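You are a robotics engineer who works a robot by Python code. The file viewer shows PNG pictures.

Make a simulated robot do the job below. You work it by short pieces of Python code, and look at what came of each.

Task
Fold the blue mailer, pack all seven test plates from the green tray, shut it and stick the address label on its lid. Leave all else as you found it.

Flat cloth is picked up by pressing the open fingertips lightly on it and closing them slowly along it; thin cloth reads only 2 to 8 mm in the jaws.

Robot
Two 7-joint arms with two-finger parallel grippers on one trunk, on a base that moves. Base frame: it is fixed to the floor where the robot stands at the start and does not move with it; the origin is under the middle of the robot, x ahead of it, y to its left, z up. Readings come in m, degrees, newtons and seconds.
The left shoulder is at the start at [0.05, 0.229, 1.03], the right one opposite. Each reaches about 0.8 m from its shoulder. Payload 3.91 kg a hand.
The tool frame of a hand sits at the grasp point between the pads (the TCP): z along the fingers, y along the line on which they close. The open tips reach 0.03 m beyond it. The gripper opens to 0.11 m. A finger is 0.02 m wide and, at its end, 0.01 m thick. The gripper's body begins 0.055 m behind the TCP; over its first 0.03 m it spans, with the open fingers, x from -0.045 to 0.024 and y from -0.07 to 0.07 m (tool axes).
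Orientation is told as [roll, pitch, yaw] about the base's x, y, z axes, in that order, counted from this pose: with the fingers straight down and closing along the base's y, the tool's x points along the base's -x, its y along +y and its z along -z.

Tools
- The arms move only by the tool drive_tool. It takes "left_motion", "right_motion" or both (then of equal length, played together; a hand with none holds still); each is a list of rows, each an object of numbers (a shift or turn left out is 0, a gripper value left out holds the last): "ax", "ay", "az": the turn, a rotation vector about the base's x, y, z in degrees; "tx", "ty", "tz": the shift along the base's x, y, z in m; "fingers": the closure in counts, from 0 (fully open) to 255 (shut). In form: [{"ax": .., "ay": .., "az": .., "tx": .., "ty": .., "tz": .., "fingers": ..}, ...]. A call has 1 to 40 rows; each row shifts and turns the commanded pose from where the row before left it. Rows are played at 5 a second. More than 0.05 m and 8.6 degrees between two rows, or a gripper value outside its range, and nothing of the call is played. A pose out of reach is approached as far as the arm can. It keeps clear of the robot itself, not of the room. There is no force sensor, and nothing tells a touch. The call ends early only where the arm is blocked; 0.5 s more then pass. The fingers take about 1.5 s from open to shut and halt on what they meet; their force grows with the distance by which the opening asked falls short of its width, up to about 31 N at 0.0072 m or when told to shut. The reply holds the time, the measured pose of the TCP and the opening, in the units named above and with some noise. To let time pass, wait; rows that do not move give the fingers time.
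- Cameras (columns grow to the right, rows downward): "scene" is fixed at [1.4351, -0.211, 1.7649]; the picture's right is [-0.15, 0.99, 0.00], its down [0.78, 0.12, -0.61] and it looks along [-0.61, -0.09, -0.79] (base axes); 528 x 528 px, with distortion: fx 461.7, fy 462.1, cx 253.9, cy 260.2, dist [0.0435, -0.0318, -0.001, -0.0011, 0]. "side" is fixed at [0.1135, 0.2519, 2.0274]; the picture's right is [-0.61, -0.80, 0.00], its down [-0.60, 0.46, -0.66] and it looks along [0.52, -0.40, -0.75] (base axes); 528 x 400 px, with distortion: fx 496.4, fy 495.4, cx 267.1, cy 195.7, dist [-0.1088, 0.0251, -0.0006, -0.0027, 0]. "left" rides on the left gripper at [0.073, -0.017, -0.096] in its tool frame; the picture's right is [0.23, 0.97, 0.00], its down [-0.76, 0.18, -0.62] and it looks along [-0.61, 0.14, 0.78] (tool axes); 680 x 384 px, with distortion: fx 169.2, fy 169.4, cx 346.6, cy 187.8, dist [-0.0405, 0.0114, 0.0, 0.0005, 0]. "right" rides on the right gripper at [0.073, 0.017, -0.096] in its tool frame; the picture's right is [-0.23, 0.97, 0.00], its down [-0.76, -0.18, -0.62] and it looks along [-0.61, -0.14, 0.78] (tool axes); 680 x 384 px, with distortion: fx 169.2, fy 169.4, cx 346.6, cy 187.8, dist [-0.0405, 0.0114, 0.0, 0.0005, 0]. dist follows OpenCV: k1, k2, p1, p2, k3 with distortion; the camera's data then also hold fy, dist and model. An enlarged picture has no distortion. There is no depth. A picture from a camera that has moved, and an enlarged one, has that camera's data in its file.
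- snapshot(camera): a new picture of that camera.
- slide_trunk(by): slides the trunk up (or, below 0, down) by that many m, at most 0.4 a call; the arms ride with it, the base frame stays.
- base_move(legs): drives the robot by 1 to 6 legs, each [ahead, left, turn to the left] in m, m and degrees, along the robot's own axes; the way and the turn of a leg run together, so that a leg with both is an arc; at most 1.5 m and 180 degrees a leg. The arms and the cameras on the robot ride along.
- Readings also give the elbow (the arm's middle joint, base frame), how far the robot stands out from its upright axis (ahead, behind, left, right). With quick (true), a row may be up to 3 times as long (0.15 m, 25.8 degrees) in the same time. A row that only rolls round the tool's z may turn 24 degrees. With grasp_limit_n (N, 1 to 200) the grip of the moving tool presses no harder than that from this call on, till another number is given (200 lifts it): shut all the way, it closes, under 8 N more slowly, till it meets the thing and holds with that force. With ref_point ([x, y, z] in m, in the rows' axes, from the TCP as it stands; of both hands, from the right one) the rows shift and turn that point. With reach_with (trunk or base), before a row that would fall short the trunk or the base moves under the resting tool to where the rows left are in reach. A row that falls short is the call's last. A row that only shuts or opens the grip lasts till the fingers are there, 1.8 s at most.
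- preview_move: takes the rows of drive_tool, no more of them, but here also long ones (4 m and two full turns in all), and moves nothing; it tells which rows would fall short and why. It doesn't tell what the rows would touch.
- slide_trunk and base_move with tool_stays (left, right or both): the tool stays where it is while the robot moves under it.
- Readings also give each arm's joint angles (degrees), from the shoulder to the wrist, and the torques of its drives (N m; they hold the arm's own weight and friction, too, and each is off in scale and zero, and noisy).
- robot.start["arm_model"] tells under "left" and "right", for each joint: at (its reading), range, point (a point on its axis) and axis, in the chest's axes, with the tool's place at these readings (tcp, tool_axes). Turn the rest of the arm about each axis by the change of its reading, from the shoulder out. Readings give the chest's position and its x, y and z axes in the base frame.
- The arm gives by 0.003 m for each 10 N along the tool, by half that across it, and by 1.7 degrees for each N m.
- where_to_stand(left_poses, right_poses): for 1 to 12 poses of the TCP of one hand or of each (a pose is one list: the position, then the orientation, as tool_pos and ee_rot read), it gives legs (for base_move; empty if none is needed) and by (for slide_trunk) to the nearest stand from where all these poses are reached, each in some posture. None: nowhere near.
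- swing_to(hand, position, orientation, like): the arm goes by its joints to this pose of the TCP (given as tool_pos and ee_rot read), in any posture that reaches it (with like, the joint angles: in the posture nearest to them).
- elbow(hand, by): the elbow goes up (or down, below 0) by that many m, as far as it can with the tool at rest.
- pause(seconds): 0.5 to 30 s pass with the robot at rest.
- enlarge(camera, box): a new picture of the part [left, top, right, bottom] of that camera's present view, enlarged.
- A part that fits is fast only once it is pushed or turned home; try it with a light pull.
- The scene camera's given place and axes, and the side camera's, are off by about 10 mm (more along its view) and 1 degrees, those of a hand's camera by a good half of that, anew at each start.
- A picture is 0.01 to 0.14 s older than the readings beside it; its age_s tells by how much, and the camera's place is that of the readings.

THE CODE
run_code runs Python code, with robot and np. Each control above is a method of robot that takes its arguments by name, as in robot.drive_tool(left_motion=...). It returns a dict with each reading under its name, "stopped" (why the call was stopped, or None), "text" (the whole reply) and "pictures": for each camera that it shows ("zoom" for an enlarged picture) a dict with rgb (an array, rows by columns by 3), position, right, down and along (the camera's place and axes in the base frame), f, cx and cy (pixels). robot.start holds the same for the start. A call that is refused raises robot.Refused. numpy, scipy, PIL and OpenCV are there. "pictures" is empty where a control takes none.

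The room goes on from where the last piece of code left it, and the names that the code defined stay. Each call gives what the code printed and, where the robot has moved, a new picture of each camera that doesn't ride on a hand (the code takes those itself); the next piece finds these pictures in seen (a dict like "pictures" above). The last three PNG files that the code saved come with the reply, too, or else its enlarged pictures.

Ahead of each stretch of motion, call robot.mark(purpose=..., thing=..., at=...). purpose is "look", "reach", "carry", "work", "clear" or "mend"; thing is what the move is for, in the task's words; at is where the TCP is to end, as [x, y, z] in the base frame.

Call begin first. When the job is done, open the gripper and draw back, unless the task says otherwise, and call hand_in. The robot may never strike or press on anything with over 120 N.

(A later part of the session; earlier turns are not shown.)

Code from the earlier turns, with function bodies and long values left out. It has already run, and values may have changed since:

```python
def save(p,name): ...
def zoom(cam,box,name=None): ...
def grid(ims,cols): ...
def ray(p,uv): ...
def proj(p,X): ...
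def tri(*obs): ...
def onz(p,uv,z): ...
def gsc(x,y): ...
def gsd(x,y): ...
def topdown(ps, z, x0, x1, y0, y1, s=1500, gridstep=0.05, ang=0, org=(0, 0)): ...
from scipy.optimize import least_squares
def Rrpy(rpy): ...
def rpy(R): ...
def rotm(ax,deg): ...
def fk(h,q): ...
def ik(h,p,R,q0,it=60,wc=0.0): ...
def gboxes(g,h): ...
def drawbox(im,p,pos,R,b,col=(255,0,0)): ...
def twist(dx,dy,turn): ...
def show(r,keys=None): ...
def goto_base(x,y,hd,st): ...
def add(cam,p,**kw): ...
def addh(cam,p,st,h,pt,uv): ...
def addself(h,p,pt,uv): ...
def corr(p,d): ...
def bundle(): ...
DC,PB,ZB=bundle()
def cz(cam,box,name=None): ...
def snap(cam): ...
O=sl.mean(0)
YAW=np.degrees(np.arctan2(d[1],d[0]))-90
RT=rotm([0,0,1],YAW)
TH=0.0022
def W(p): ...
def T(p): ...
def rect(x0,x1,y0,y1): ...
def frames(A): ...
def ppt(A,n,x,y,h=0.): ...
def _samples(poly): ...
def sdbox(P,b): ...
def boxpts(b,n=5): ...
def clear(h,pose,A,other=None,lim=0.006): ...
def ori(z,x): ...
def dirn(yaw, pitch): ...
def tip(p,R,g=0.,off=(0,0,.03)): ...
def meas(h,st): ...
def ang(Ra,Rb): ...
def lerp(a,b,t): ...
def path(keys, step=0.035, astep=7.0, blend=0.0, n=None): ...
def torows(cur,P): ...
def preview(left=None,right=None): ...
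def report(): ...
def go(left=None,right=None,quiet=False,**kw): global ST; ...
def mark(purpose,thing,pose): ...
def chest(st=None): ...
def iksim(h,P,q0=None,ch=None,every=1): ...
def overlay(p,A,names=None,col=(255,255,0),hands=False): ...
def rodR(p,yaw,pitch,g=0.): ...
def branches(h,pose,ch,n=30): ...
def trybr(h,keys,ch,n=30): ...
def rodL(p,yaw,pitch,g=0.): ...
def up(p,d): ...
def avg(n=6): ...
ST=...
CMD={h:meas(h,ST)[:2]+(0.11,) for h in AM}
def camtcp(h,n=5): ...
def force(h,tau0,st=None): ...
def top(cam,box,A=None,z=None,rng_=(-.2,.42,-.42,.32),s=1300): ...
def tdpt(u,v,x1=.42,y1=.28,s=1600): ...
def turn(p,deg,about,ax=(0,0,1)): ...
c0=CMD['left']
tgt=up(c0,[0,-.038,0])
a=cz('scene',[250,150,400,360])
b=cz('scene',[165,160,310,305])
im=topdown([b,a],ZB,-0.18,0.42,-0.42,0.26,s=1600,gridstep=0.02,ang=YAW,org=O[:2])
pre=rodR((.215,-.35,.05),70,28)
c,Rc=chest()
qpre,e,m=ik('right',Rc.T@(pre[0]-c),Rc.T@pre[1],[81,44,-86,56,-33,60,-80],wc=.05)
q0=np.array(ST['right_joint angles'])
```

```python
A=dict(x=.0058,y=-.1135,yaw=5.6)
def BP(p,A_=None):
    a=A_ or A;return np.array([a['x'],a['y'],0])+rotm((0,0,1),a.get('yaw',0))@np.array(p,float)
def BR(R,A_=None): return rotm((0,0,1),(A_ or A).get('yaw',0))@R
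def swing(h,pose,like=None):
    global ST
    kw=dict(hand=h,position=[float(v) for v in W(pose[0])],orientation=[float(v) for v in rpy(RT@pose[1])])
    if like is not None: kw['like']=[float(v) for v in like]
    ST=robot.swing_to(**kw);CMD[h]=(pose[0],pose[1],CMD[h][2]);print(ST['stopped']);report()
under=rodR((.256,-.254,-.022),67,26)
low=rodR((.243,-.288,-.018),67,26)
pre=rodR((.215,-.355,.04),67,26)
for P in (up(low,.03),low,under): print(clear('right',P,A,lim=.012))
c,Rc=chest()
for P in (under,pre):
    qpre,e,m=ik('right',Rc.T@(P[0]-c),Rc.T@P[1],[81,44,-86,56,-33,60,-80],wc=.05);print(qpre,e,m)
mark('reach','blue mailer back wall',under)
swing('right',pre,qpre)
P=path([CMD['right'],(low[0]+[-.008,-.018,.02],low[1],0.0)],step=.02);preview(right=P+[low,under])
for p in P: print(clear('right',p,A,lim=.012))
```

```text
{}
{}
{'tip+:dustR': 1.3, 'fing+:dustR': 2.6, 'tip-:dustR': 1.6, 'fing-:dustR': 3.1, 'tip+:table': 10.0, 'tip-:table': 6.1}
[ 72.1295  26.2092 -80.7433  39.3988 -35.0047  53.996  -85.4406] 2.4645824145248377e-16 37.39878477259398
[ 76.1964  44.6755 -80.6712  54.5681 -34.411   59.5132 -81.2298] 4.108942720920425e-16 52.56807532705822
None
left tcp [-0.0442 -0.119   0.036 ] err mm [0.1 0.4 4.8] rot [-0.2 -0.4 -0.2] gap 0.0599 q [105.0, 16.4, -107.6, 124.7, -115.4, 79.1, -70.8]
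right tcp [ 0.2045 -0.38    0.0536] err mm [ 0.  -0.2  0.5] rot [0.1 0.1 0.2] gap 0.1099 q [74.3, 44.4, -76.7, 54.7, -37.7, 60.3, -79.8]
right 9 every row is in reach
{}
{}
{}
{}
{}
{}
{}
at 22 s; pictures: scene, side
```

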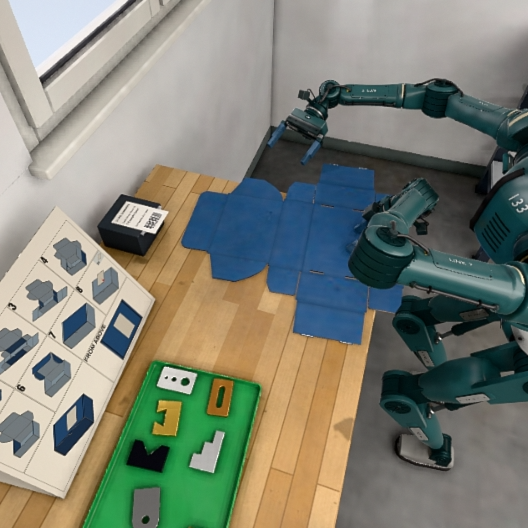

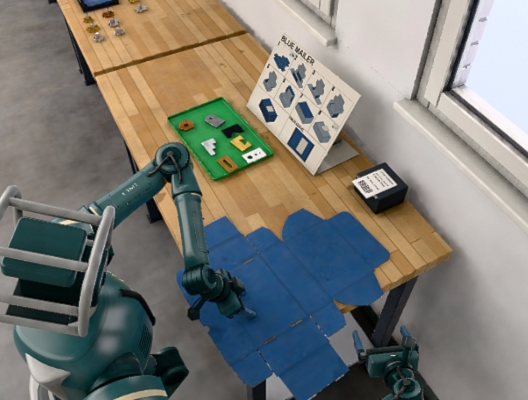

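```python
def rod(p,yaw,pitch,g=0.,cam=(0,0,1)): return tip(BP(p),BR(ori(dirn(yaw,pitch),cam)),g)
under=up(under,-.002)
go(right=P+path([P[-1],up(low,-.004),under],step=.012,blend=.008),quiet=True)
K=[under,rod((.235,-.164,.014),62,26),rod((.232,-.146,.032),65,24),rod((.226,-.128,.056),70,22)]
mark('work','blue mailer back wall',K[-1])
go(right=path(K,step=.012,blend=.01))
def views(A=None,names=None,sc=(150,120,430,400),sd=(170,170,430,400),hands=('left','right'),name='a.png'):
    global V
    V={'scene':cz('scene',list(sc)),'side':cz('side',list(sd))}
    for h in hands: V[h]=snap(h)
    ims=[overlay(p,A,names) if A is not None else p['rgb'] for p in V.values()]
    top_=np.zeros((528,1360,3),np.uint8)
    top_[:,:528]=ims[0];top_[:399,680:680+528]=ims[1]
    save(np.concatenate([top_]+([grid(ims[2:],2)] if hands else []),0),name)
views()
```

```text
left tcp [-0.043  -0.118   0.0366] err mm [1.3 1.4 5.4] rot [-0.  -0.3  0.4] gap 0.0603 q [105.3, 16.4, -107.3, 124.7, -115.0, 79.4, -70.7]
right tcp [ 0.2372 -0.2469  0.0664] err mm [ 0.9 -1.1 -0.8] rot [-0.1 -0.  -0.6] gap 0.0001 q [77.5, 25.3, -77.8, 41.8, -35.7, 61.4, -82.2]
at 28 s; pictures: scene, side, a.png
```

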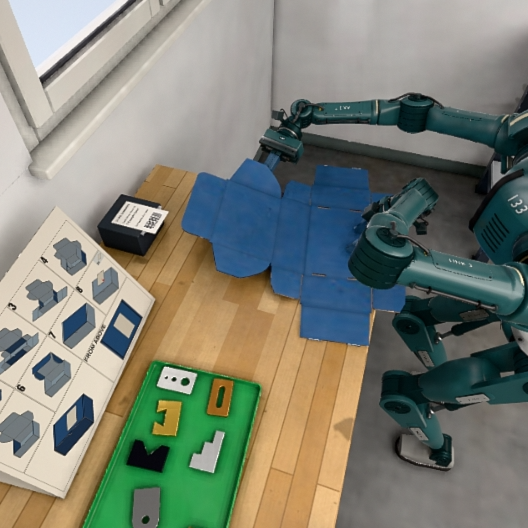

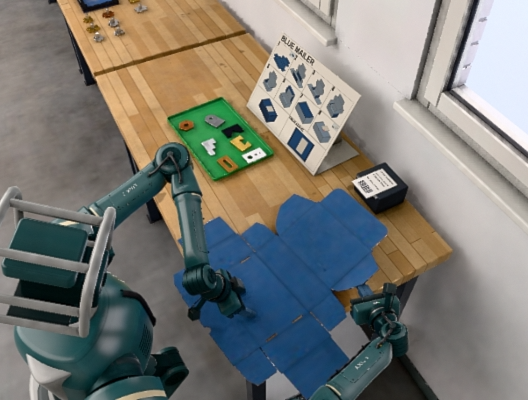

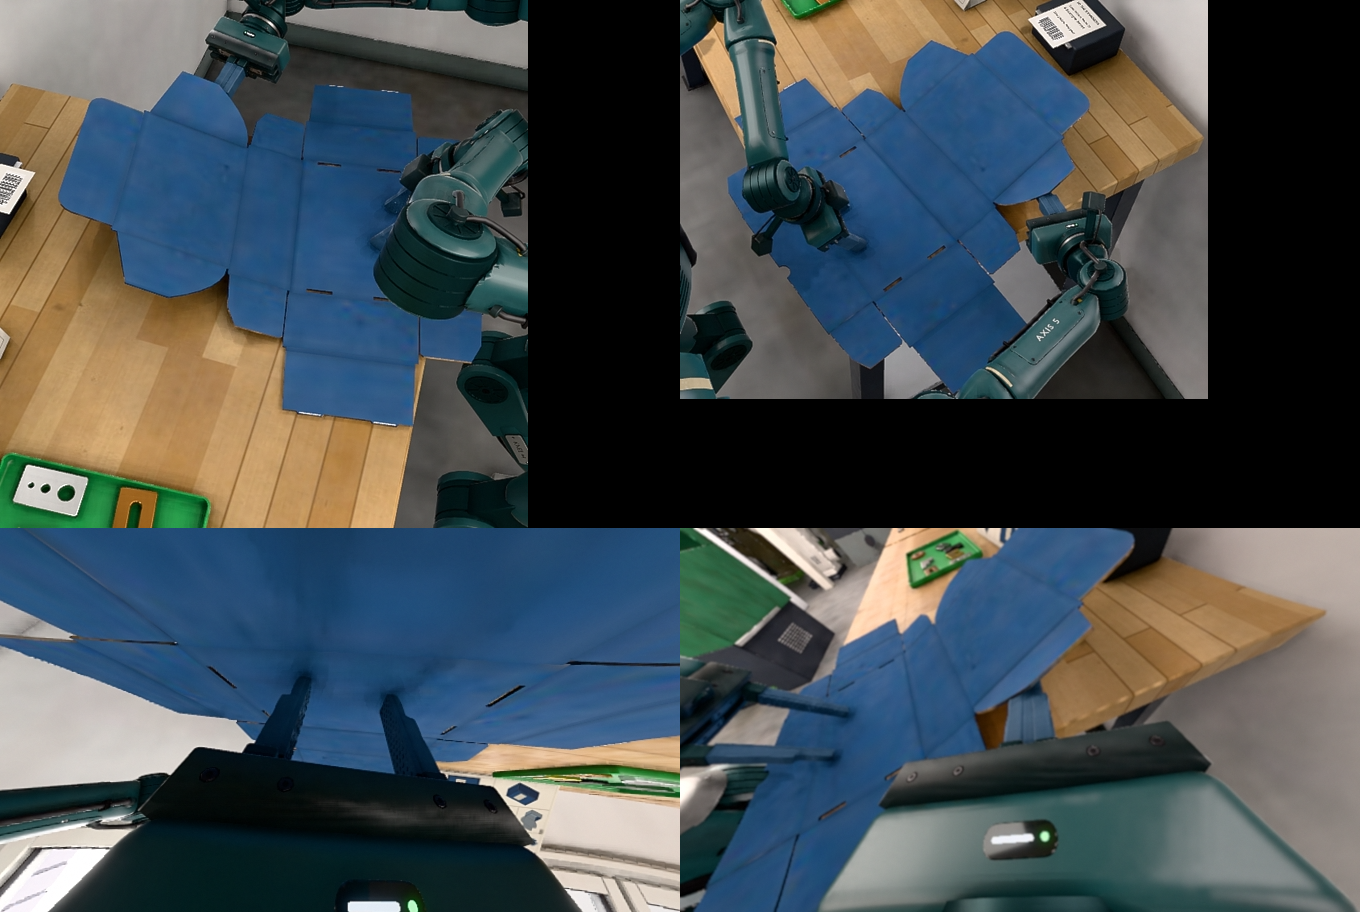

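```python
PT={'sRB':('base',.0422,-.1148),'sRF':('base',-.0422,-.1148),'sLB':('base',.0422,.1148),'sLF':('base',-.0422,.1148)}
for n,s in (('L',1),('R',-1)):
    PT.update({'in%sB'%n:('inner'+n,.0735,s*.289),'in%sF'%n:('inner'+n,-.0735,s*.289),'du%s1'%n:('dust'+n,.23,s*.183),'du%s2'%n:('dust'+n,.285,s*.183),'lid'+n:('lid',.318,s*.111),
     'be'+n:('bear'+n,.144,s*.1935),'fe'+n:('fear'+n,-.144,s*.1935),'be%s0'%n:('bear'+n,.085,s*.192),'fe%s0'%n:('fear'+n,-.085,s*.192),'bw'+n:('back',.162,s*.119),'fw'+n:('front',-.1605,s*.119),
     'sw%sB'%n:('side'+n,.081,s*.2035),'sw%sF'%n:('side'+n,-.081,s*.2035),'c%sB'%n:('base',.081,s*.12),'c%sF'%n:('base',-.081,s*.12),'tu'+n:('tuck',.388,s*.099)})
def fit(A0,free,*obs):
    # obs: (picture, {point: (u,v)})
    sc=np.array([.001 if k in('x','y','z') else 1. for k in free]);x0=np.array([A0.get(k,0.) for k in free],float)
    def res(x):
        a=dict(A0);a.update(zip(free,x0+x*sc));F=frames(a);r=[]
        for p,d in obs:
            for k,uv in d.items():
                n,X,Y=PT[k];P=W(F[n][0]@np.array([X,Y,0])+F[n][1]);r+=list((proj(p,P)[0]-uv)/p['f']*((P-p['position'])@p['along'])*1000)
        return np.r_[r,x*.02]
    s=least_squares(res,np.zeros(len(free)),loss='soft_l1',f_scale=2.);a=dict(A0);a.update(zip(free,[float(v) for v in x0+s.x*sc]))
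    r=s.fun[:-len(free)].reshape(-1,2);ks=[k for p,d in obs for k in d]
    print({k:round(a[k],4 if k in 'xyz' else 1) for k in free},'rms %.1f'%np.sqrt((r**2).mean()),{k:np.round(e,1).tolist() for k,e in zip(ks,r) if np.abs(e).max()>3})
    return a
A=fit(A,['x','y','yaw','pitch','roll','z','back','lid','dustR','dustL'],(V['scene'],dict(sRB=(327,164),sRF=(388,171),sLB=(319,292),inLB=(282,409),inLF=(412,426),inRB=(316,86),inRF=(411,94),duR2=(183,72),duR1=(220,83),duL2=(126,283),duL1=(169,296),lidR=(145,111),lidL=(110,229),beL=(234,327))),
 (V['side'],dict(sRB=(257,252),sRF=(213,286),sLB=(168,153),duL2=(251,40),lidR=(393,132),duR2=(393,166))))
print(clear('right',meas('right',ST),A),clear('left',meas('left',ST),A));print(ST['left_joint torques'],ST['right_joint torques'])
views(A)
```

```text
{'x': 0.0065, 'y': -0.1099, 'yaw': 9.2, 'pitch': 0.2, 'roll': 0.0, 'z': -0.0003, 'back': 13.4, 'lid': 6.6, 'dustR': 38.9, 'dustL': 2.7} rms 2.6 {'lidR': [-12.1, 9.0]}
{'tip+:dustR': 3.1, 'tip-:dustR': -1.2, 'fing-:dustR': 2.9} {'tip+:base': 3.6, 'tip-:base': 3.8, 'tip+:table': 5.7, 'tip-:table': 5.7}
[7.15, -1.4, 3.09, -0.62, 0.26, -1.05, -0.11] [17.42, -3.0, 5.49, 2.67, 1.15, 0.36, -0.06]
at 28 s; pictures: a.png
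```

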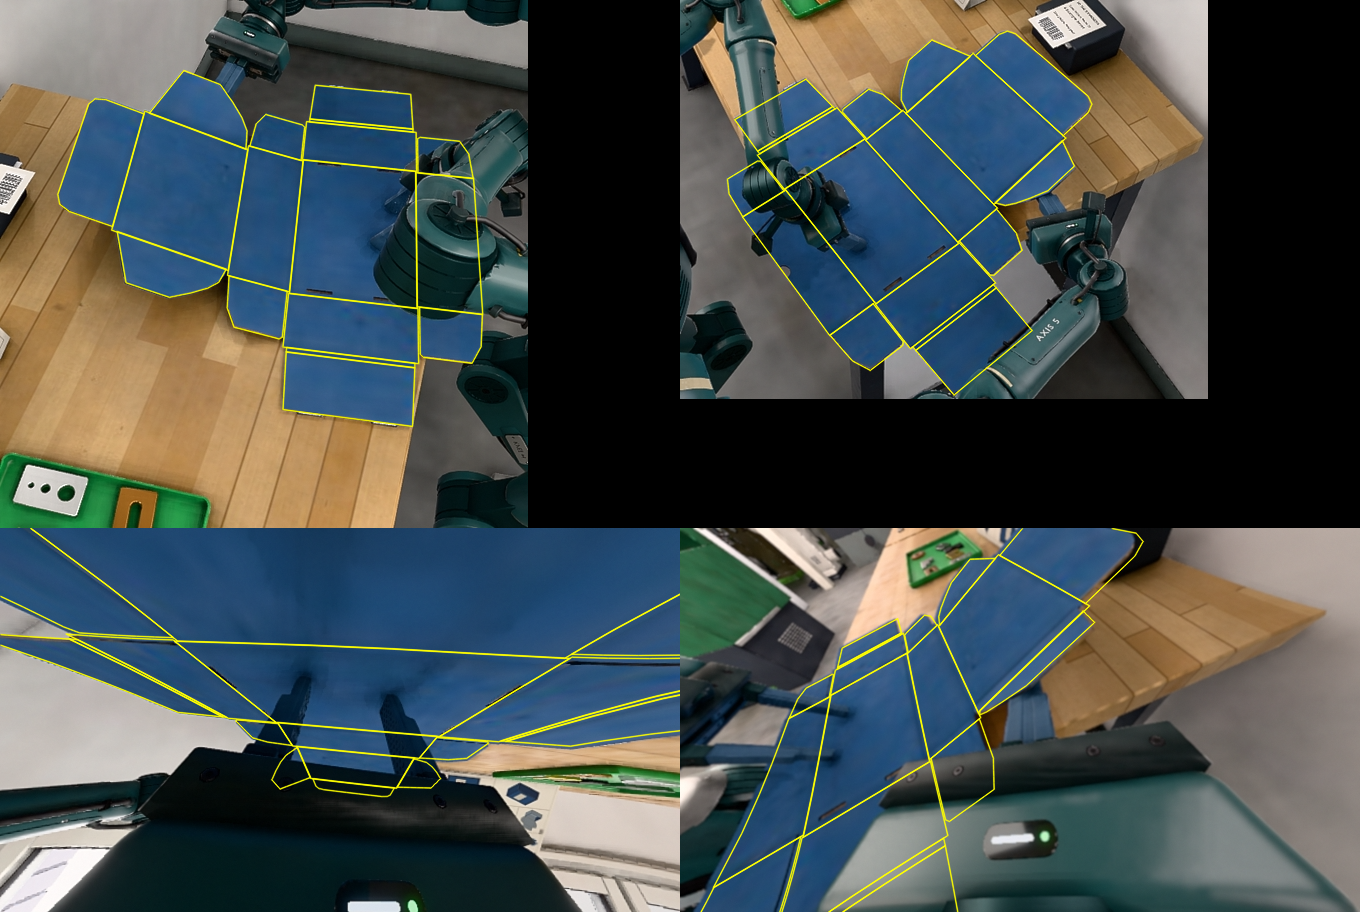

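```python
A.update(pitch=0,roll=0,z=0,dustL=0)
def push(n,X,Y,a,R,g=0.):
    # pose of the shut fingers whose tip touches the outer face of panel n at (X,Y)
    Rp,tp=frames(a)[n];nrm=Rp[:,2];c=Rp@np.array([X,Y,0])+tp
    d=0.01*(abs(R[:,0]@nrm)+abs(R[:,1]@nrm))+TH/2
    return tip(c-nrm*d,R,g)
def bo(yaw,pitch,cam=(0,0,1)): return BR(ori(dirn(yaw,pitch),cam))
def backpose(t):
    a=dict(A,back=t,lid=6,dustR=32)
    return push('lid',.215,-.101,a,bo(np.interp(t,[13,60,90,125],[64,78,90,92]),np.interp(t,[13,60,90],[22,18,15]))),a
for t in (13,30,45,60,75,90,105,120):
    P,a=backpose(t);print(t,P[0],clear('right',P,a),clear('left',(CMD['left'][0]+[0,0,.002],CMD['left'][1],.1),a,lim=.0))
PR=path([CMD['right'],backpose(13.5)[0]],step=.01)+[backpose(t)[0] for t in np.arange(18,91,6)]
preview(right=PR)
c0=CMD['left'];L1=(c0[0]+[0,0,-.002],c0[1],.10)
mark('work','blue mailer back wall',PR[-1])
go(left=[(c0[0],c0[1],.08),(c0[0],c0[1],.10),L1],quiet=True)
go(right=PR)
views(dict(A,back=90,lid=6,dustR=32),['base','back','lid','dustR','dustL','tuck'])
```

```text
13 [ 0.2259 -0.2021  0.0364] {'tip+:lid': -3.0, 'tip-:lid': -5.3, 'tip+:dustR': -2.8, 'fing+:dustR': -2.2, 'blk+:dustR': 2.3, 'tip-:dustR': -5.3, 'fing-:dustR': -7.4, 'blk-:dustR': 5.2, 'body:dustR': 4.0} {}
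30 [ 0.2161 -0.2049  0.0729] {'tip+:lid': -1.4, 'tip-:lid': -5.1, 'tip+:dustR': -0.8, 'fing+:dustR': -0.1, 'blk+:dustR': 1.1, 'tip-:dustR': -5.2, 'fing-:dustR': -6.2, 'blk-:dustR': -2.2, 'body:dustR': -2.2} {}
45 [ 0.1988 -0.2086  0.1015] {'tip+:lid': 1.2, 'tip-:lid': -4.8, 'tip+:dustR': 1.6, 'fing+:dustR': 3.9, 'tip-:dustR': -3.9, 'fing-:dustR': -3.8, 'blk-:dustR': -1.8, 'body:dustR': -3.7} {}
60 [ 0.174  -0.2134  0.1244] {'tip+:lid': 4.4, 'tip-:lid': -3.6, 'tip+:dustR': 4.7, 'tip-:dustR': -3.5, 'fing-:dustR': -2.2, 'blk-:dustR': 5.0, 'body:dustR': -3.4} {}
75 [ 0.1442 -0.2189  0.1393] {'tip-:lid': -1.6, 'tip-:dustR': -1.6, 'fing-:dustR': 1.3, 'body:dustR': -1.1} {}
90 [ 0.1126 -0.2244  0.1448] {'tip-:lid': 0.1, 'tip-:dustR': 0.3, 'body:dustR': 4.0} {}
105 [ 0.0798 -0.2297  0.1425] {'tip-:lid': 0.8, 'tip-:dustR': 1.1} {}
120 [ 0.0477 -0.2349  0.1315] {'tip-:lid': 0.9, 'tip-:dustR': 1.5} {}
right 19 every row is in reach
left tcp [-0.0442 -0.1181  0.0362] err mm [0.1 1.3 7. ] rot [-0.1 -0.4  0.5] gap 0.1003 q [105.2, 16.2, -107.4, 124.6, -115.1, 79.5, -70.5]
right tcp [ 0.1139 -0.2238  0.1437] err mm [ 1.2  0.6 -1.1] rot [ 0.1 -0.2  0.1] gap 0.0001 q [78.0, 36.5, -73.6, 67.3, -29.5, 73.8, -80.6]
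at 34 s; pictures: scene, side, a.png
```

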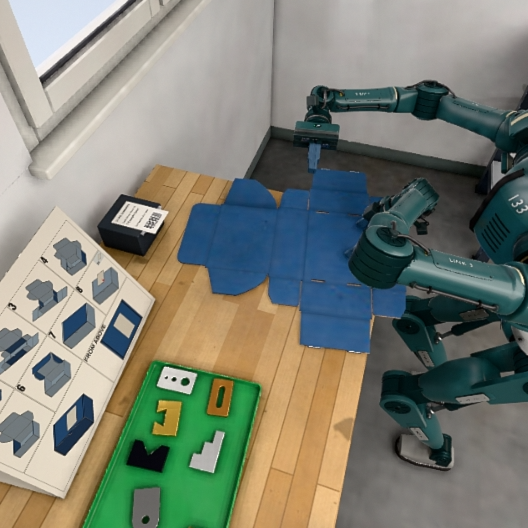

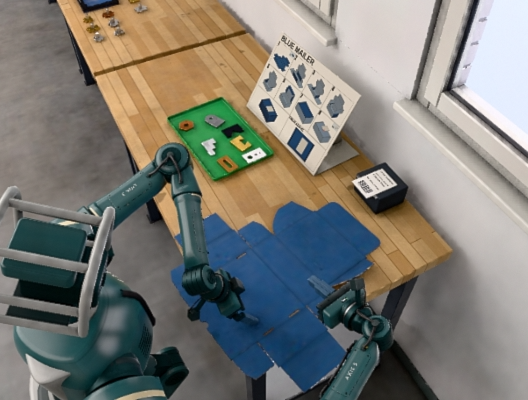

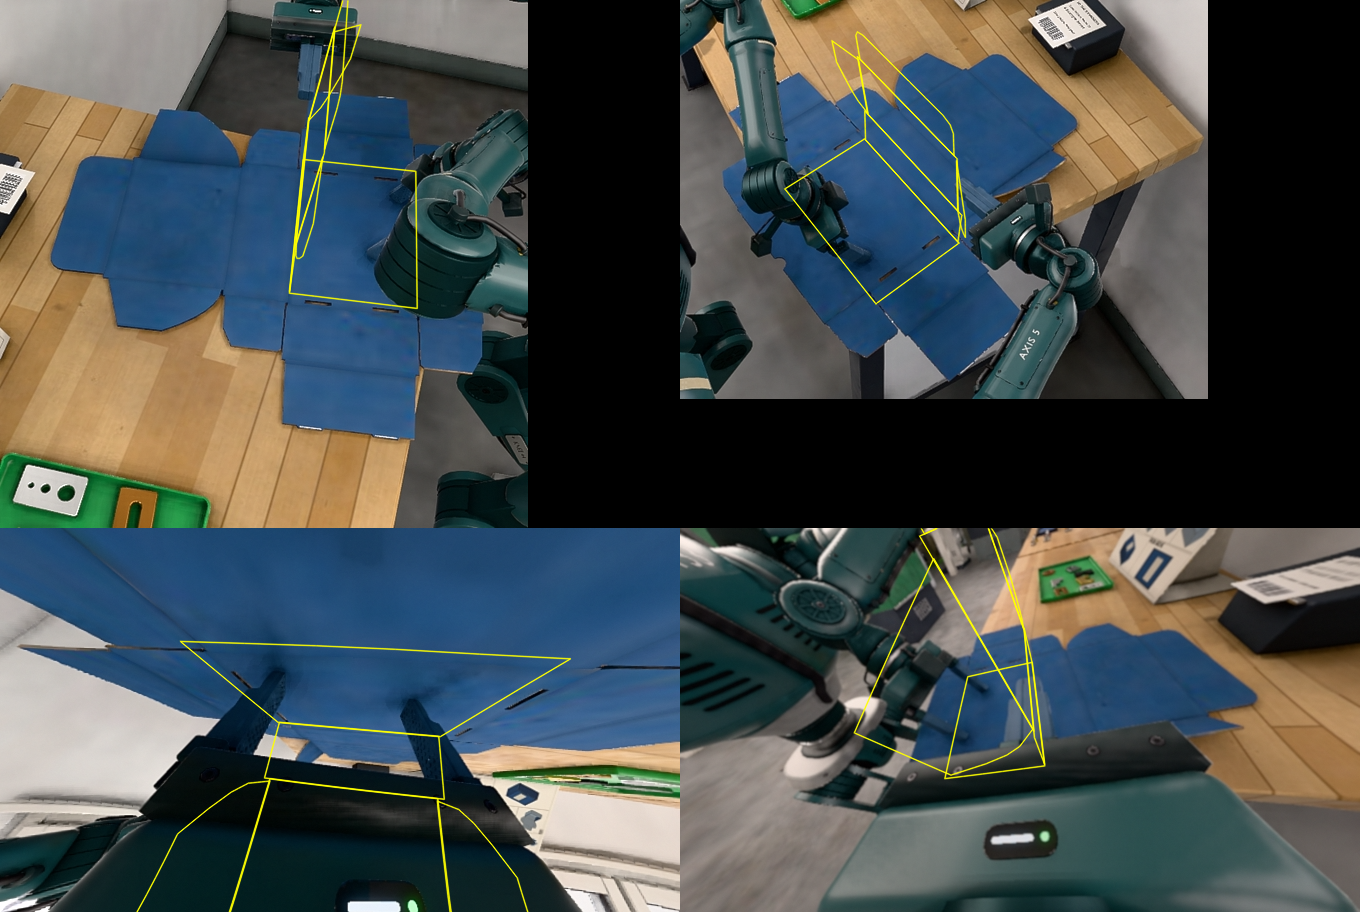

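```python
A=fit(A,['x','y','yaw','back','lid','dustR'],(V['scene'],dict(sRB=(326,174),sRF=(386,179),sLB=(318,303),sLF=(386,310),inLB=(283,423),inLF=(414,439),inRB=(313,96),inRF=(407,98),duR2=(161,109),duR1=(200,112),duL2=(118,326),duL1=(161,329),lidR=(123,157))),
 (V['side'],dict(sRB=(251,243),sRF=(208,276),duR2=(384,164),duL2=(245,54))))
a=cz('scene',[190,150,310,270]);b=cz('side',[280,220,400,310]);c=cz('right',[300,90,600,260]);d=cz('left',[220,110,480,257])
save(grid([overlay(a,A),overlay(b,A),c['rgb'],d['rgb']],2),'a.png')
print(ST['left_joint torques'])
```

```text
{'x': 0.0052, 'y': -0.093, 'yaw': 9.9, 'back': -1.4, 'lid': 1.8, 'dustR': 45.2} rms 3.5 {'inRB': [-3.5, -6.8], 'inRF': [-0.1, 3.4], 'lidR': [16.2, 0.1], 'duR2': [7.2, -1.2], 'duL2': [3.2, -1.0]}
[6.73, -0.63, 1.84, -1.07, 0.54, -0.56, -0.08]
at 34 s; pictures: a.png
```

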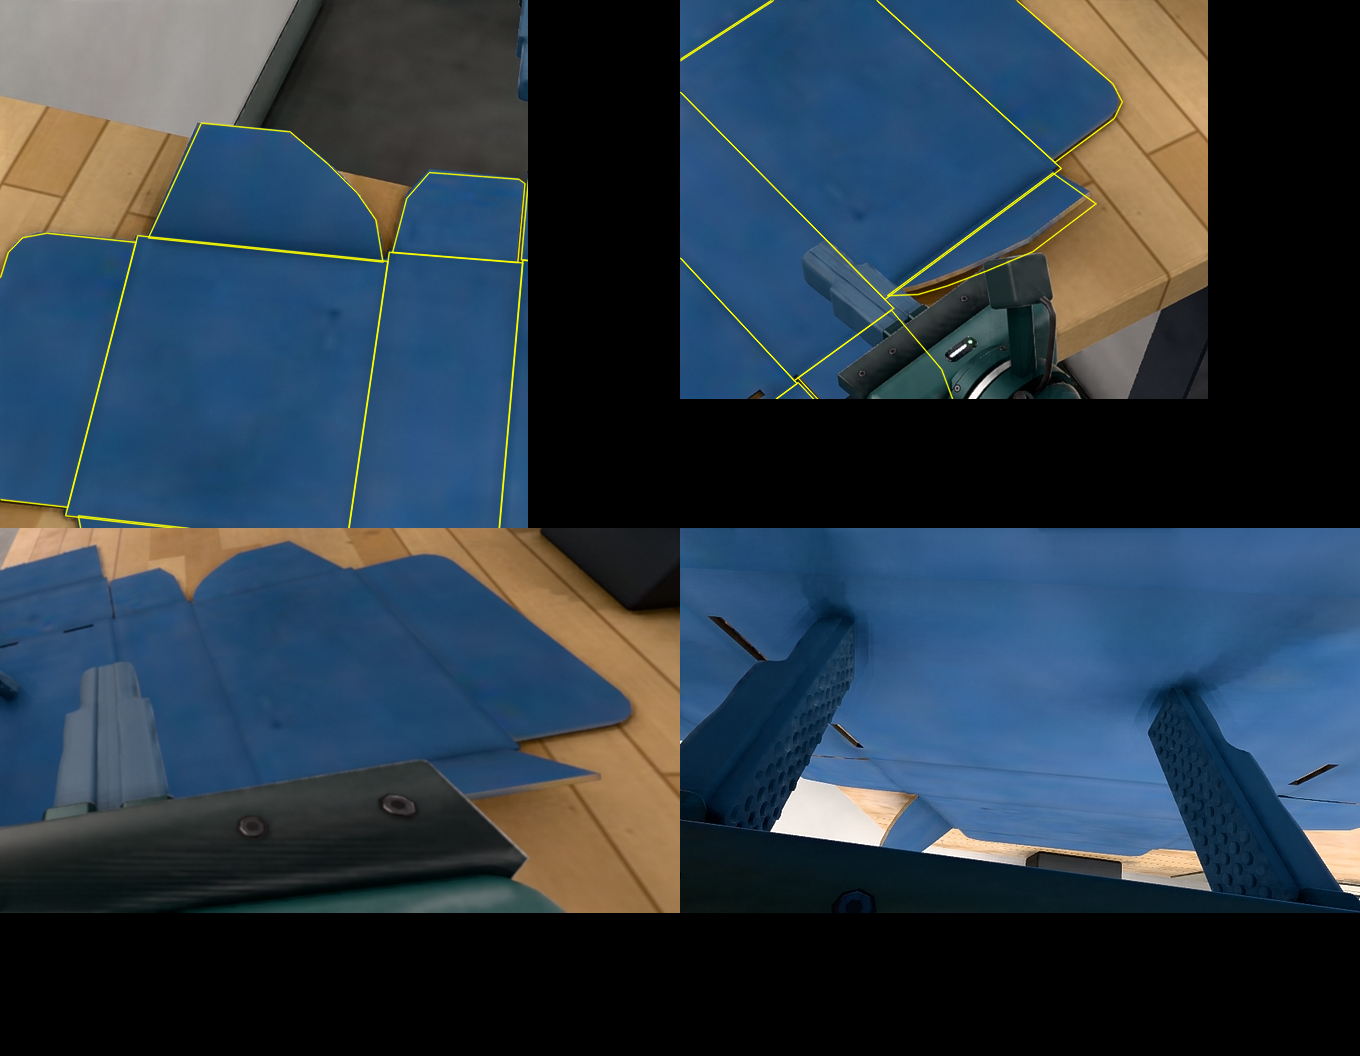

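```python
A.update(back=0,lid=0)
A=fit(A,['x','y','yaw','dustR'],(V['scene'],dict(sRB=(326,174),sRF=(386,179),sLB=(318,303),sLF=(386,310),inLB=(283,423),inLF=(414,439),duL2=(118,326),duL1=(161,329))),(a,dict(duR2=(197,123),duR1=(290,131),lidR=(138,237))),(b,dict(duR2=(410,190))),(c,dict(duR2=(599,247))),(V['side'],dict(sRB=(251,243),sRF=(208,276))))
def onpanel(a,n,X,Y,zloc,xloc,g):
    # pose with the fingertips at (X,Y) of panel n, tool z and x given in the panel's flat axes
    Rp,tp=frames(a)[n];return tip(Rp@np.array([X,Y,0])+tp,Rp@ori(zloc,xloc),g)
def dustgrip(a,g,back=0.):
    z=np.array([np.sin(np.radians(25)),np.cos(np.radians(25)),0]);return onpanel(a,'dustR',.255-back*z[0],-.140-back*z[1],z,(1,0,0),g)
g0=dustgrip(A,.022);g1=dustgrip(A,.03,.06)
P1=path([CMD['right'],up(g1,[-.02,-.015,.03]),g1,g0],step=.025,astep=8,blend=.02)
for p in P1[-6:]: print(clear('right',p,A,lim=.008))
def bstate(t): return dict(A,back=t,lid=-np.interp(t,[0,30,130],[0,4,40]))
P2=[dustgrip(bstate(t),0) for t in np.arange(5,131,5)]
Lm=meas('left',ST)
for t in (30,60,90,110,130): print(t,clear('right',dustgrip(bstate(t),.002),bstate(t),Lm,lim=.012),clear('left',Lm,bstate(t),lim=.003))
iksim('right',P1+P2,every=4);preview(right=P1+P2)
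```

```text
{'x': 0.0051, 'y': -0.0927, 'yaw': 9.9, 'dustR': 52.6} rms 1.1 {'duR2': [3.7, 0.7]}
{}
{}
{}
{}
{}
{}
30 {'tip+:dustR': -0.1, 'fing+:dustR': -0.1, 'tip-:dustR': -0.1, 'fing-:dustR': -0.1} {}
60 {'tip+:dustR': -0.1, 'fing+:dustR': -0.1, 'tip-:dustR': -0.1, 'fing-:dustR': -0.1} {}
90 {'tip+:dustR': -0.1, 'fing+:dustR': -0.1, 'tip-:dustR': -0.1, 'fing-:dustR': -0.1} {}
110 {'tip+:dustR': -0.1, 'fing+:dustR': -0.1, 'tip-:dustR': -0.1, 'fing-:dustR': -0.1} {}
130 {'tip+:dustR': -0.1, 'fing+:dustR': -0.1, 'tip-:dustR': -0.1, 'fing-:dustR': -0.1} {}
0 [ 78  38 -75  69 -31  69 -73] err 0.0000 margin 46 elbow [-0.13 -0.53  0.18]
4 [ 83  39 -80  71 -39  56 -40] err 0.0000 margin 59 elbow [-0.14 -0.54  0.2 ]
8 [ 90  35 -87  67 -53  52  -1] err 0.0000 margin 58 elbow [-0.12 -0.52  0.22]
12 [ 88  21 -86  47 -63  57  15] err 0.0000 margin 44 elbow [-0.09 -0.45  0.21]
16 [ 84  21 -82  53 -71  48  16] err 0.0000 margin 44 elbow [-0.09 -0.45  0.19]
20 [ 83  33 -81  77 -86  32  25] err 0.0000 margin 56 elbow [-0.12 -0.51  0.19]
24 [  80   41  -79   93 -107   22   39] err 0.0000 margin 51 elbow [-0.15 -0.55  0.18]
28 [  62   45  -59  106 -129   23   44] err 0.0000 margin 35 elbow [-0.18 -0.56  0.12]
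32 [  36   39  -33  117 -132   24   24] err 0.0000 margin 27 elbow [-0.23 -0.54  0.03]
36 [  18   34  -22  123 -119   16   -7] err 0.0000 margin 21 elbow [-0.29 -0.52 -0.02]
40 [  27   55  -50  124 -109  -23  -18] err 0.0000 margin 20 elbow [-0.29 -0.6   0.06]
right 40 every row is in reach
at 34 s; pictures: scene, side
```

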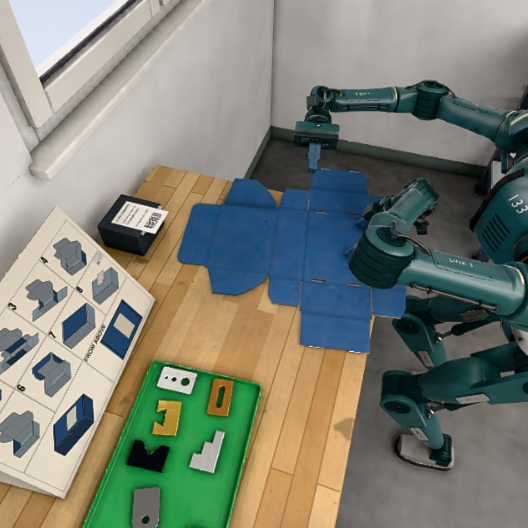

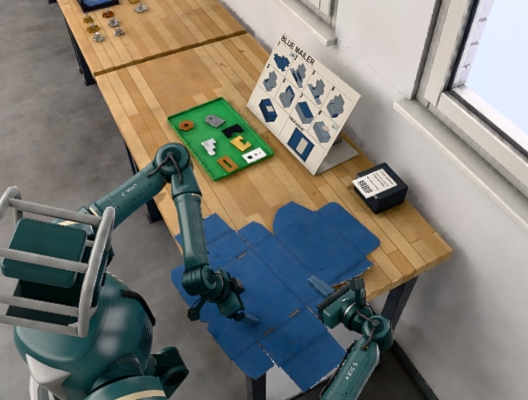

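```python
mark('mend','blue mailer lid flap',g0)
go(right=P1)
a=cz('right',[200,60,500,230]);b=cz('side',[290,215,400,300]);c=cz('scene',[200,130,310,240])
save(grid([overlay(a,A),b['rgb'],c['rgb']],2),'a.png')
def bstate(t): return dict(A,back=t,lid=-np.interp(t,[0,30,130],[0,4,40]),dustR=np.interp(t,[15,90],[52.6,28]))
P2=[dustgrip(bstate(t),0) for t in np.arange(5,131,5)]
iksim('right',P2,every=4);preview(right=P2)
for t in (60,90,110,130): print(t,clear('right',dustgrip(bstate(t),.002),bstate(t),Lm,lim=.012))
```

```text
left tcp [-0.0442 -0.1182  0.0362] err mm [0.1 1.2 7. ] rot [-0.  -0.3  0.5] gap 0.1003 q [104.4, 15.9, -108.2, 124.5, -116.3, 79.2, -70.0]
right tcp [ 0.2707 -0.1936  0.0461] err mm [ 2.  -0.1 -0.4] rot [0.3 0.3 0.2] gap 0.0217 q [89.2, 10.6, -103.5, 33.0, -42.6, 52.8, 4.1]
0 [  90   17 -100   45  -50   46    8] err 0.0000 margin 40 elbow [-0.08 -0.43  0.23]
4 [ 86  31 -89  70 -67  30  14] err 0.0000 margin 54 elbow [-0.11 -0.5   0.21]
8 [ 75  39 -75  83 -67  22   2] err 0.0000 margin 61 elbow [-0.14 -0.54  0.17]
12 [ 59  42 -57  91 -58  23 -21] err 0.0000 margin 53 elbow [-0.17 -0.55  0.12]
16 [ 43  39 -38  95 -47  31 -45] err 0.0000 margin 49 elbow [-0.21 -0.54  0.06]
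20 [ 30  36 -26 101 -43  37 -63] err 0.0000 margin 43 elbow [-0.24 -0.53  0.02]
24 [ 18  31 -17 105 -41  45 -80] err 0.0000 margin 39 elbow [-0.28 -0.51 -0.02]
25 [ 16  29 -15 105 -40  48 -84] err 0.0000 margin 39 elbow [-0.29 -0.5  -0.03]
right 26 every row is in reach
60 {'tip+:dustR': -0.1, 'fing+:dustR': -0.1, 'tip-:dustR': -0.1, 'fing-:dustR': -0.1}
90 {'tip+:dustR': -0.1, 'fing+:dustR': -0.1, 'tip-:dustR': -0.1, 'fing-:dustR': -0.1}
110 {'tip+:dustR': -0.1, 'fing+:dustR': -0.1, 'tip-:dustR': -0.1, 'fing-:dustR': -0.1}
130 {'tip+:dustR': -0.1, 'fing+:dustR': -0.1, 'tip-:dustR': -0.1, 'fing-:dustR': -0.1}
at 37 s; pictures: scene, side, a.png
```

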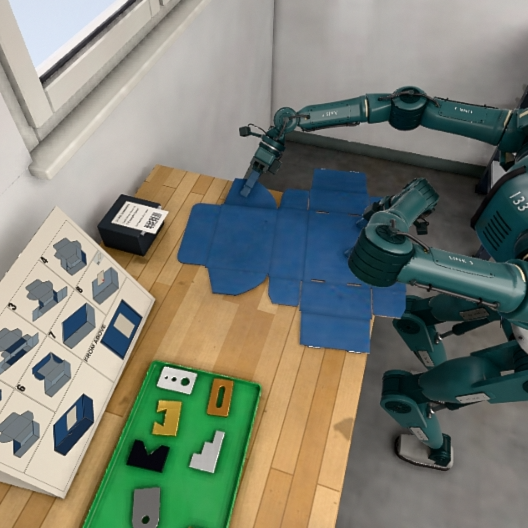

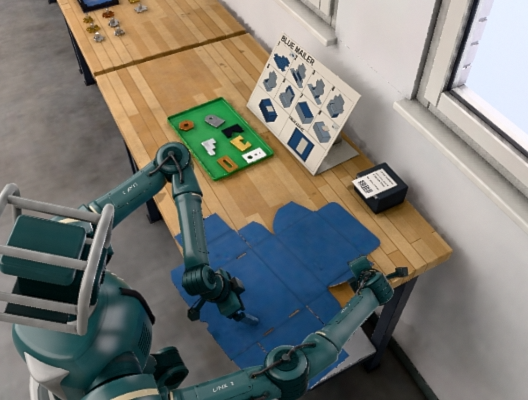

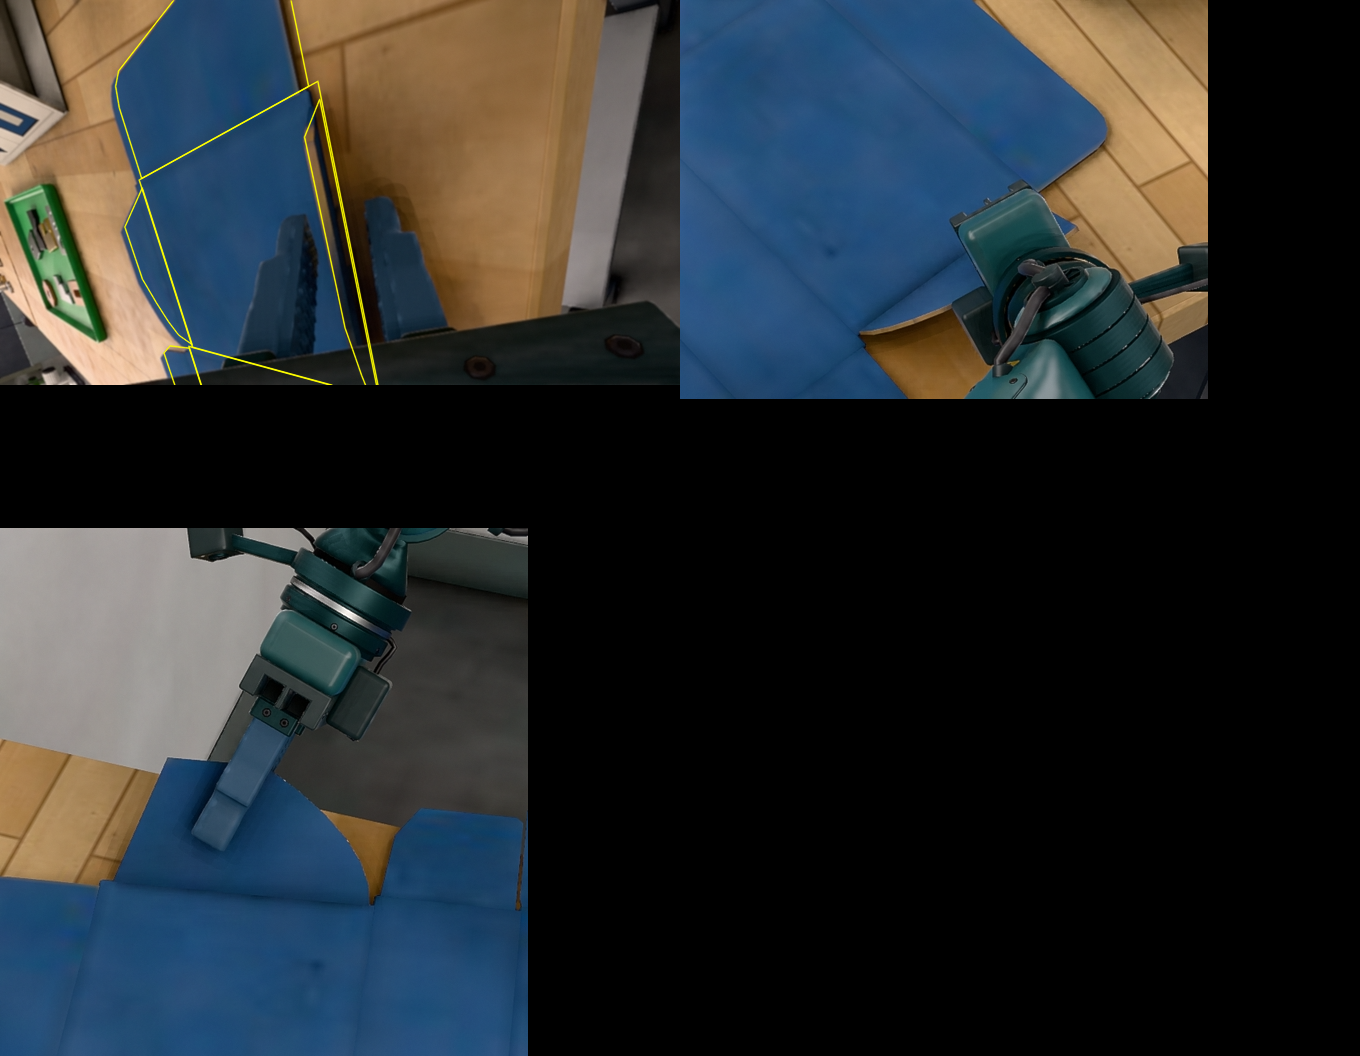

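```python
P2=[dustgrip(bstate(t),0) for t in np.arange(3,91,4.83)]
mark('work','blue mailer back wall',P2[-1])
go(right=[dustgrip(A,0)],quiet=True)
go(right=P2)
views(bstate(90),['base','back','lid','dustR','dustL','tuck','bearL','bearR'],sc=(200,90,440,380),sd=(170,150,400,400))
print(ST['right_joint torques'],ST['left_joint torques'])
```

```text
left tcp [-0.0456 -0.1199  0.0359] err mm [-1.3 -0.5  6.7] rot [-0.1 -0.3 -0.5] gap 0.1003 q [104.4, 16.1, -108.2, 124.7, -116.5, 78.7, -70.7]
right tcp [ 0.1252 -0.2362  0.1704] err mm [ 3.1 -1.   3.3] rot [ 0.8 -1.4 -0.9] gap 0.0027 q [42.5, 40.5, -39.6, 95.3, -35.5, 30.1, -58.8]
[8.47, 2.93, 4.17, 3.78, 0.51, 1.02, 0.55] [7.0, 0.83, 1.21, -1.79, 0.65, 0.06, 0.32]
at 42 s; pictures: scene, side, a.png
```

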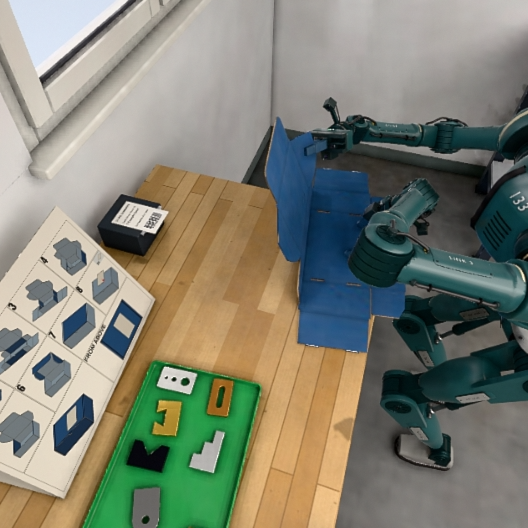

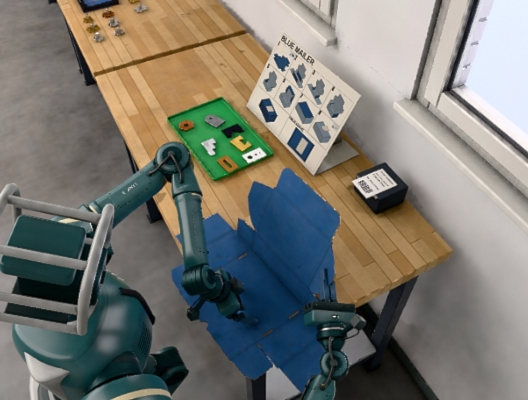

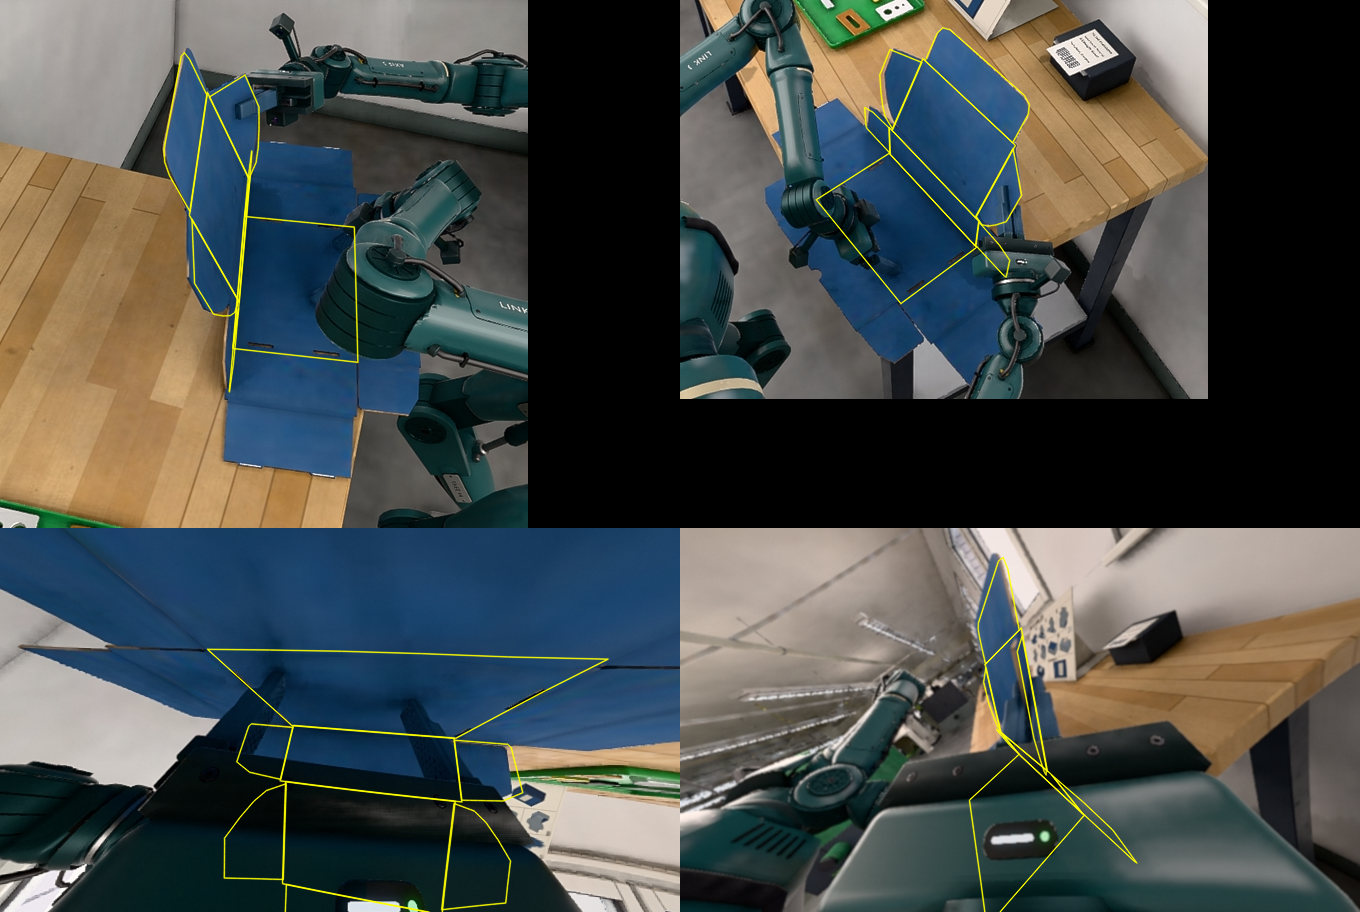

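```python
def bst(t,l,d=28): return dict(A,back=t,lid=l,dustR=d)
P3=[dustgrip(bst(t,np.interp(t,[90,135],[-25.6,-42])),0) for t in np.arange(95,136,5)]
print(clear('right',P3[-1],bst(135,-42),Lm,lim=.012),clear('left',Lm,bst(135,-42),lim=.01))
mark('work','blue mailer back wall',P3[-1])
go(right=P3)
print(ST['right_joint torques'])
a=cz('scene',[240,100,420,350]);b=cz('side',[200,170,380,380]);AA=bst(135,-42)
P4=[dustgrip(bst(135-43*s,-42+34*s,28+12*s),0) for s in np.linspace(0,1,8)[1:]]
go(right=P4);print(ST['right_joint torques'])
go(right=[(P4[-1][0],P4[-1][1],.05)])
c=cz('scene',[240,100,420,350]);d=cz('side',[200,170,380,380]);AB=bst(92,-8,40);nm=['base','back','lid','dustR','dustL','tuck','bearL','bearR']
save(grid([overlay(a,AA,nm),overlay(b,AA,nm),overlay(c,AB,nm),overlay(d,AB,nm)],2),'a.png')
```

```text
{'tip+:dustR': -1.1, 'fing+:dustR': -1.1, 'tip-:dustR': -1.1, 'fing-:dustR': -1.1} {'tip+:base': 3.2, 'tip-:base': 3.2, 'tip+:table': 5.2, 'tip-:table': 5.3}
left tcp [-0.0457 -0.1199  0.0359] err mm [-1.4 -0.5  6.7] rot [-0.1 -0.4 -0.5] gap 0.1003 q [104.4, 16.1, -108.2, 124.7, -116.7, 78.7, -70.7]
right tcp [ 0.0238 -0.2523  0.1465] err mm [-0.2  0.1  8.6] rot [ 0.5 -2.   0.1] gap 0.0027 q [16.2, 32.4, -17.7, 104.7, -31.8, 48.1, -94.5]
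[4.03, 5.1, 1.21, 0.35, -0.71, -0.64, 0.55]
left tcp [-0.0456 -0.1199  0.0359] err mm [-1.3 -0.5  6.7] rot [-0.1 -0.3 -0.5] gap 0.1003 q [104.5, 16.2, -108.2, 124.7, -116.5, 78.7, -70.8]
right tcp [ 0.0782 -0.2359  0.1693] err mm [-1.6 -0.2  2.5] rot [-0.1 -0.5 -0.4] gap 0.0023 q [25.9, 36.8, -27.5, 107.7, -37.2, 22.9, -82.9]
[8.14, 2.52, 2.66, 3.72, 0.07, 0.13, 0.21]
left tcp [-0.0456 -0.1199  0.0359] err mm [-1.3 -0.5  6.7] rot [-0.1 -0.3 -0.5] gap 0.1003 q [104.5, 16.1, -108.1, 124.7, -116.4, 78.7, -70.8]
right tcp [ 0.0806 -0.2339  0.1673] err mm [0.8 1.9 0.5] rot [ 0.2 -0.2  0.1] gap 0.0498 q [25.9, 36.3, -27.8, 107.2, -37.2, 23.3, -83.0]
at 48 s; pictures: scene, side, a.png
```

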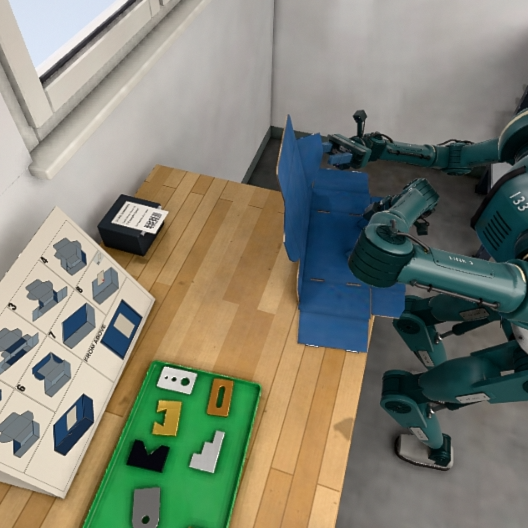

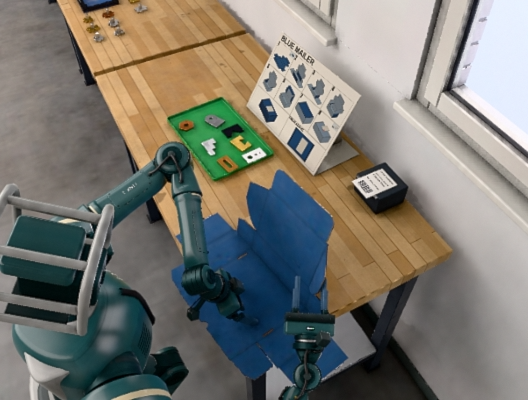

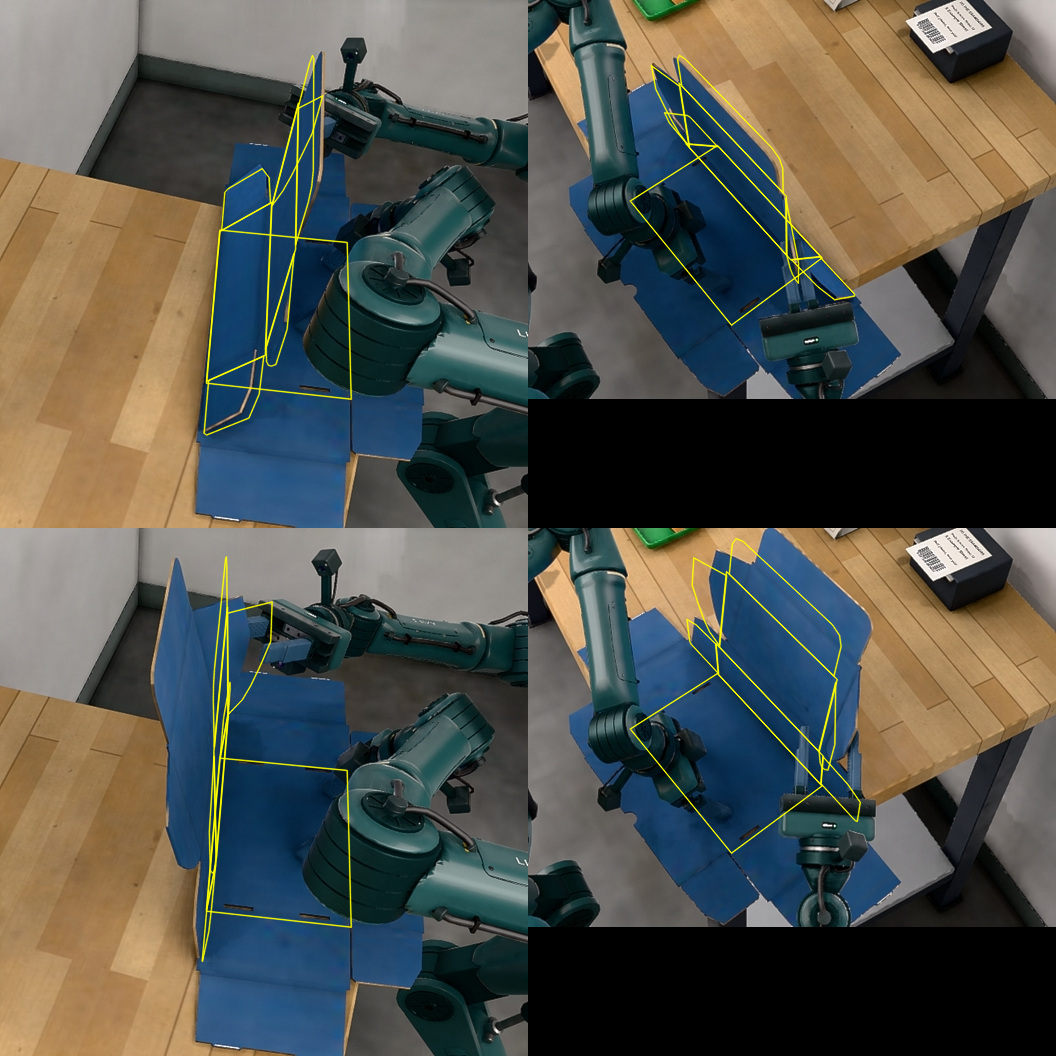

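```python
a=cz('scene',[255,105,365,215]);b=cz('scene',[255,215,365,325]);c=cz('side',[225,160,355,260]);d=cz('side',[260,240,370,325]);e=cz('right',[200,20,500,260]);f=cz('left',[200,130,560,330])
save(grid([a['rgb'],b['rgb'],c['rgb'],d['rgb'],e['rgb'],f['rgb']],2),'a.png')
```

```text
at 48 s; pictures: a.png
```

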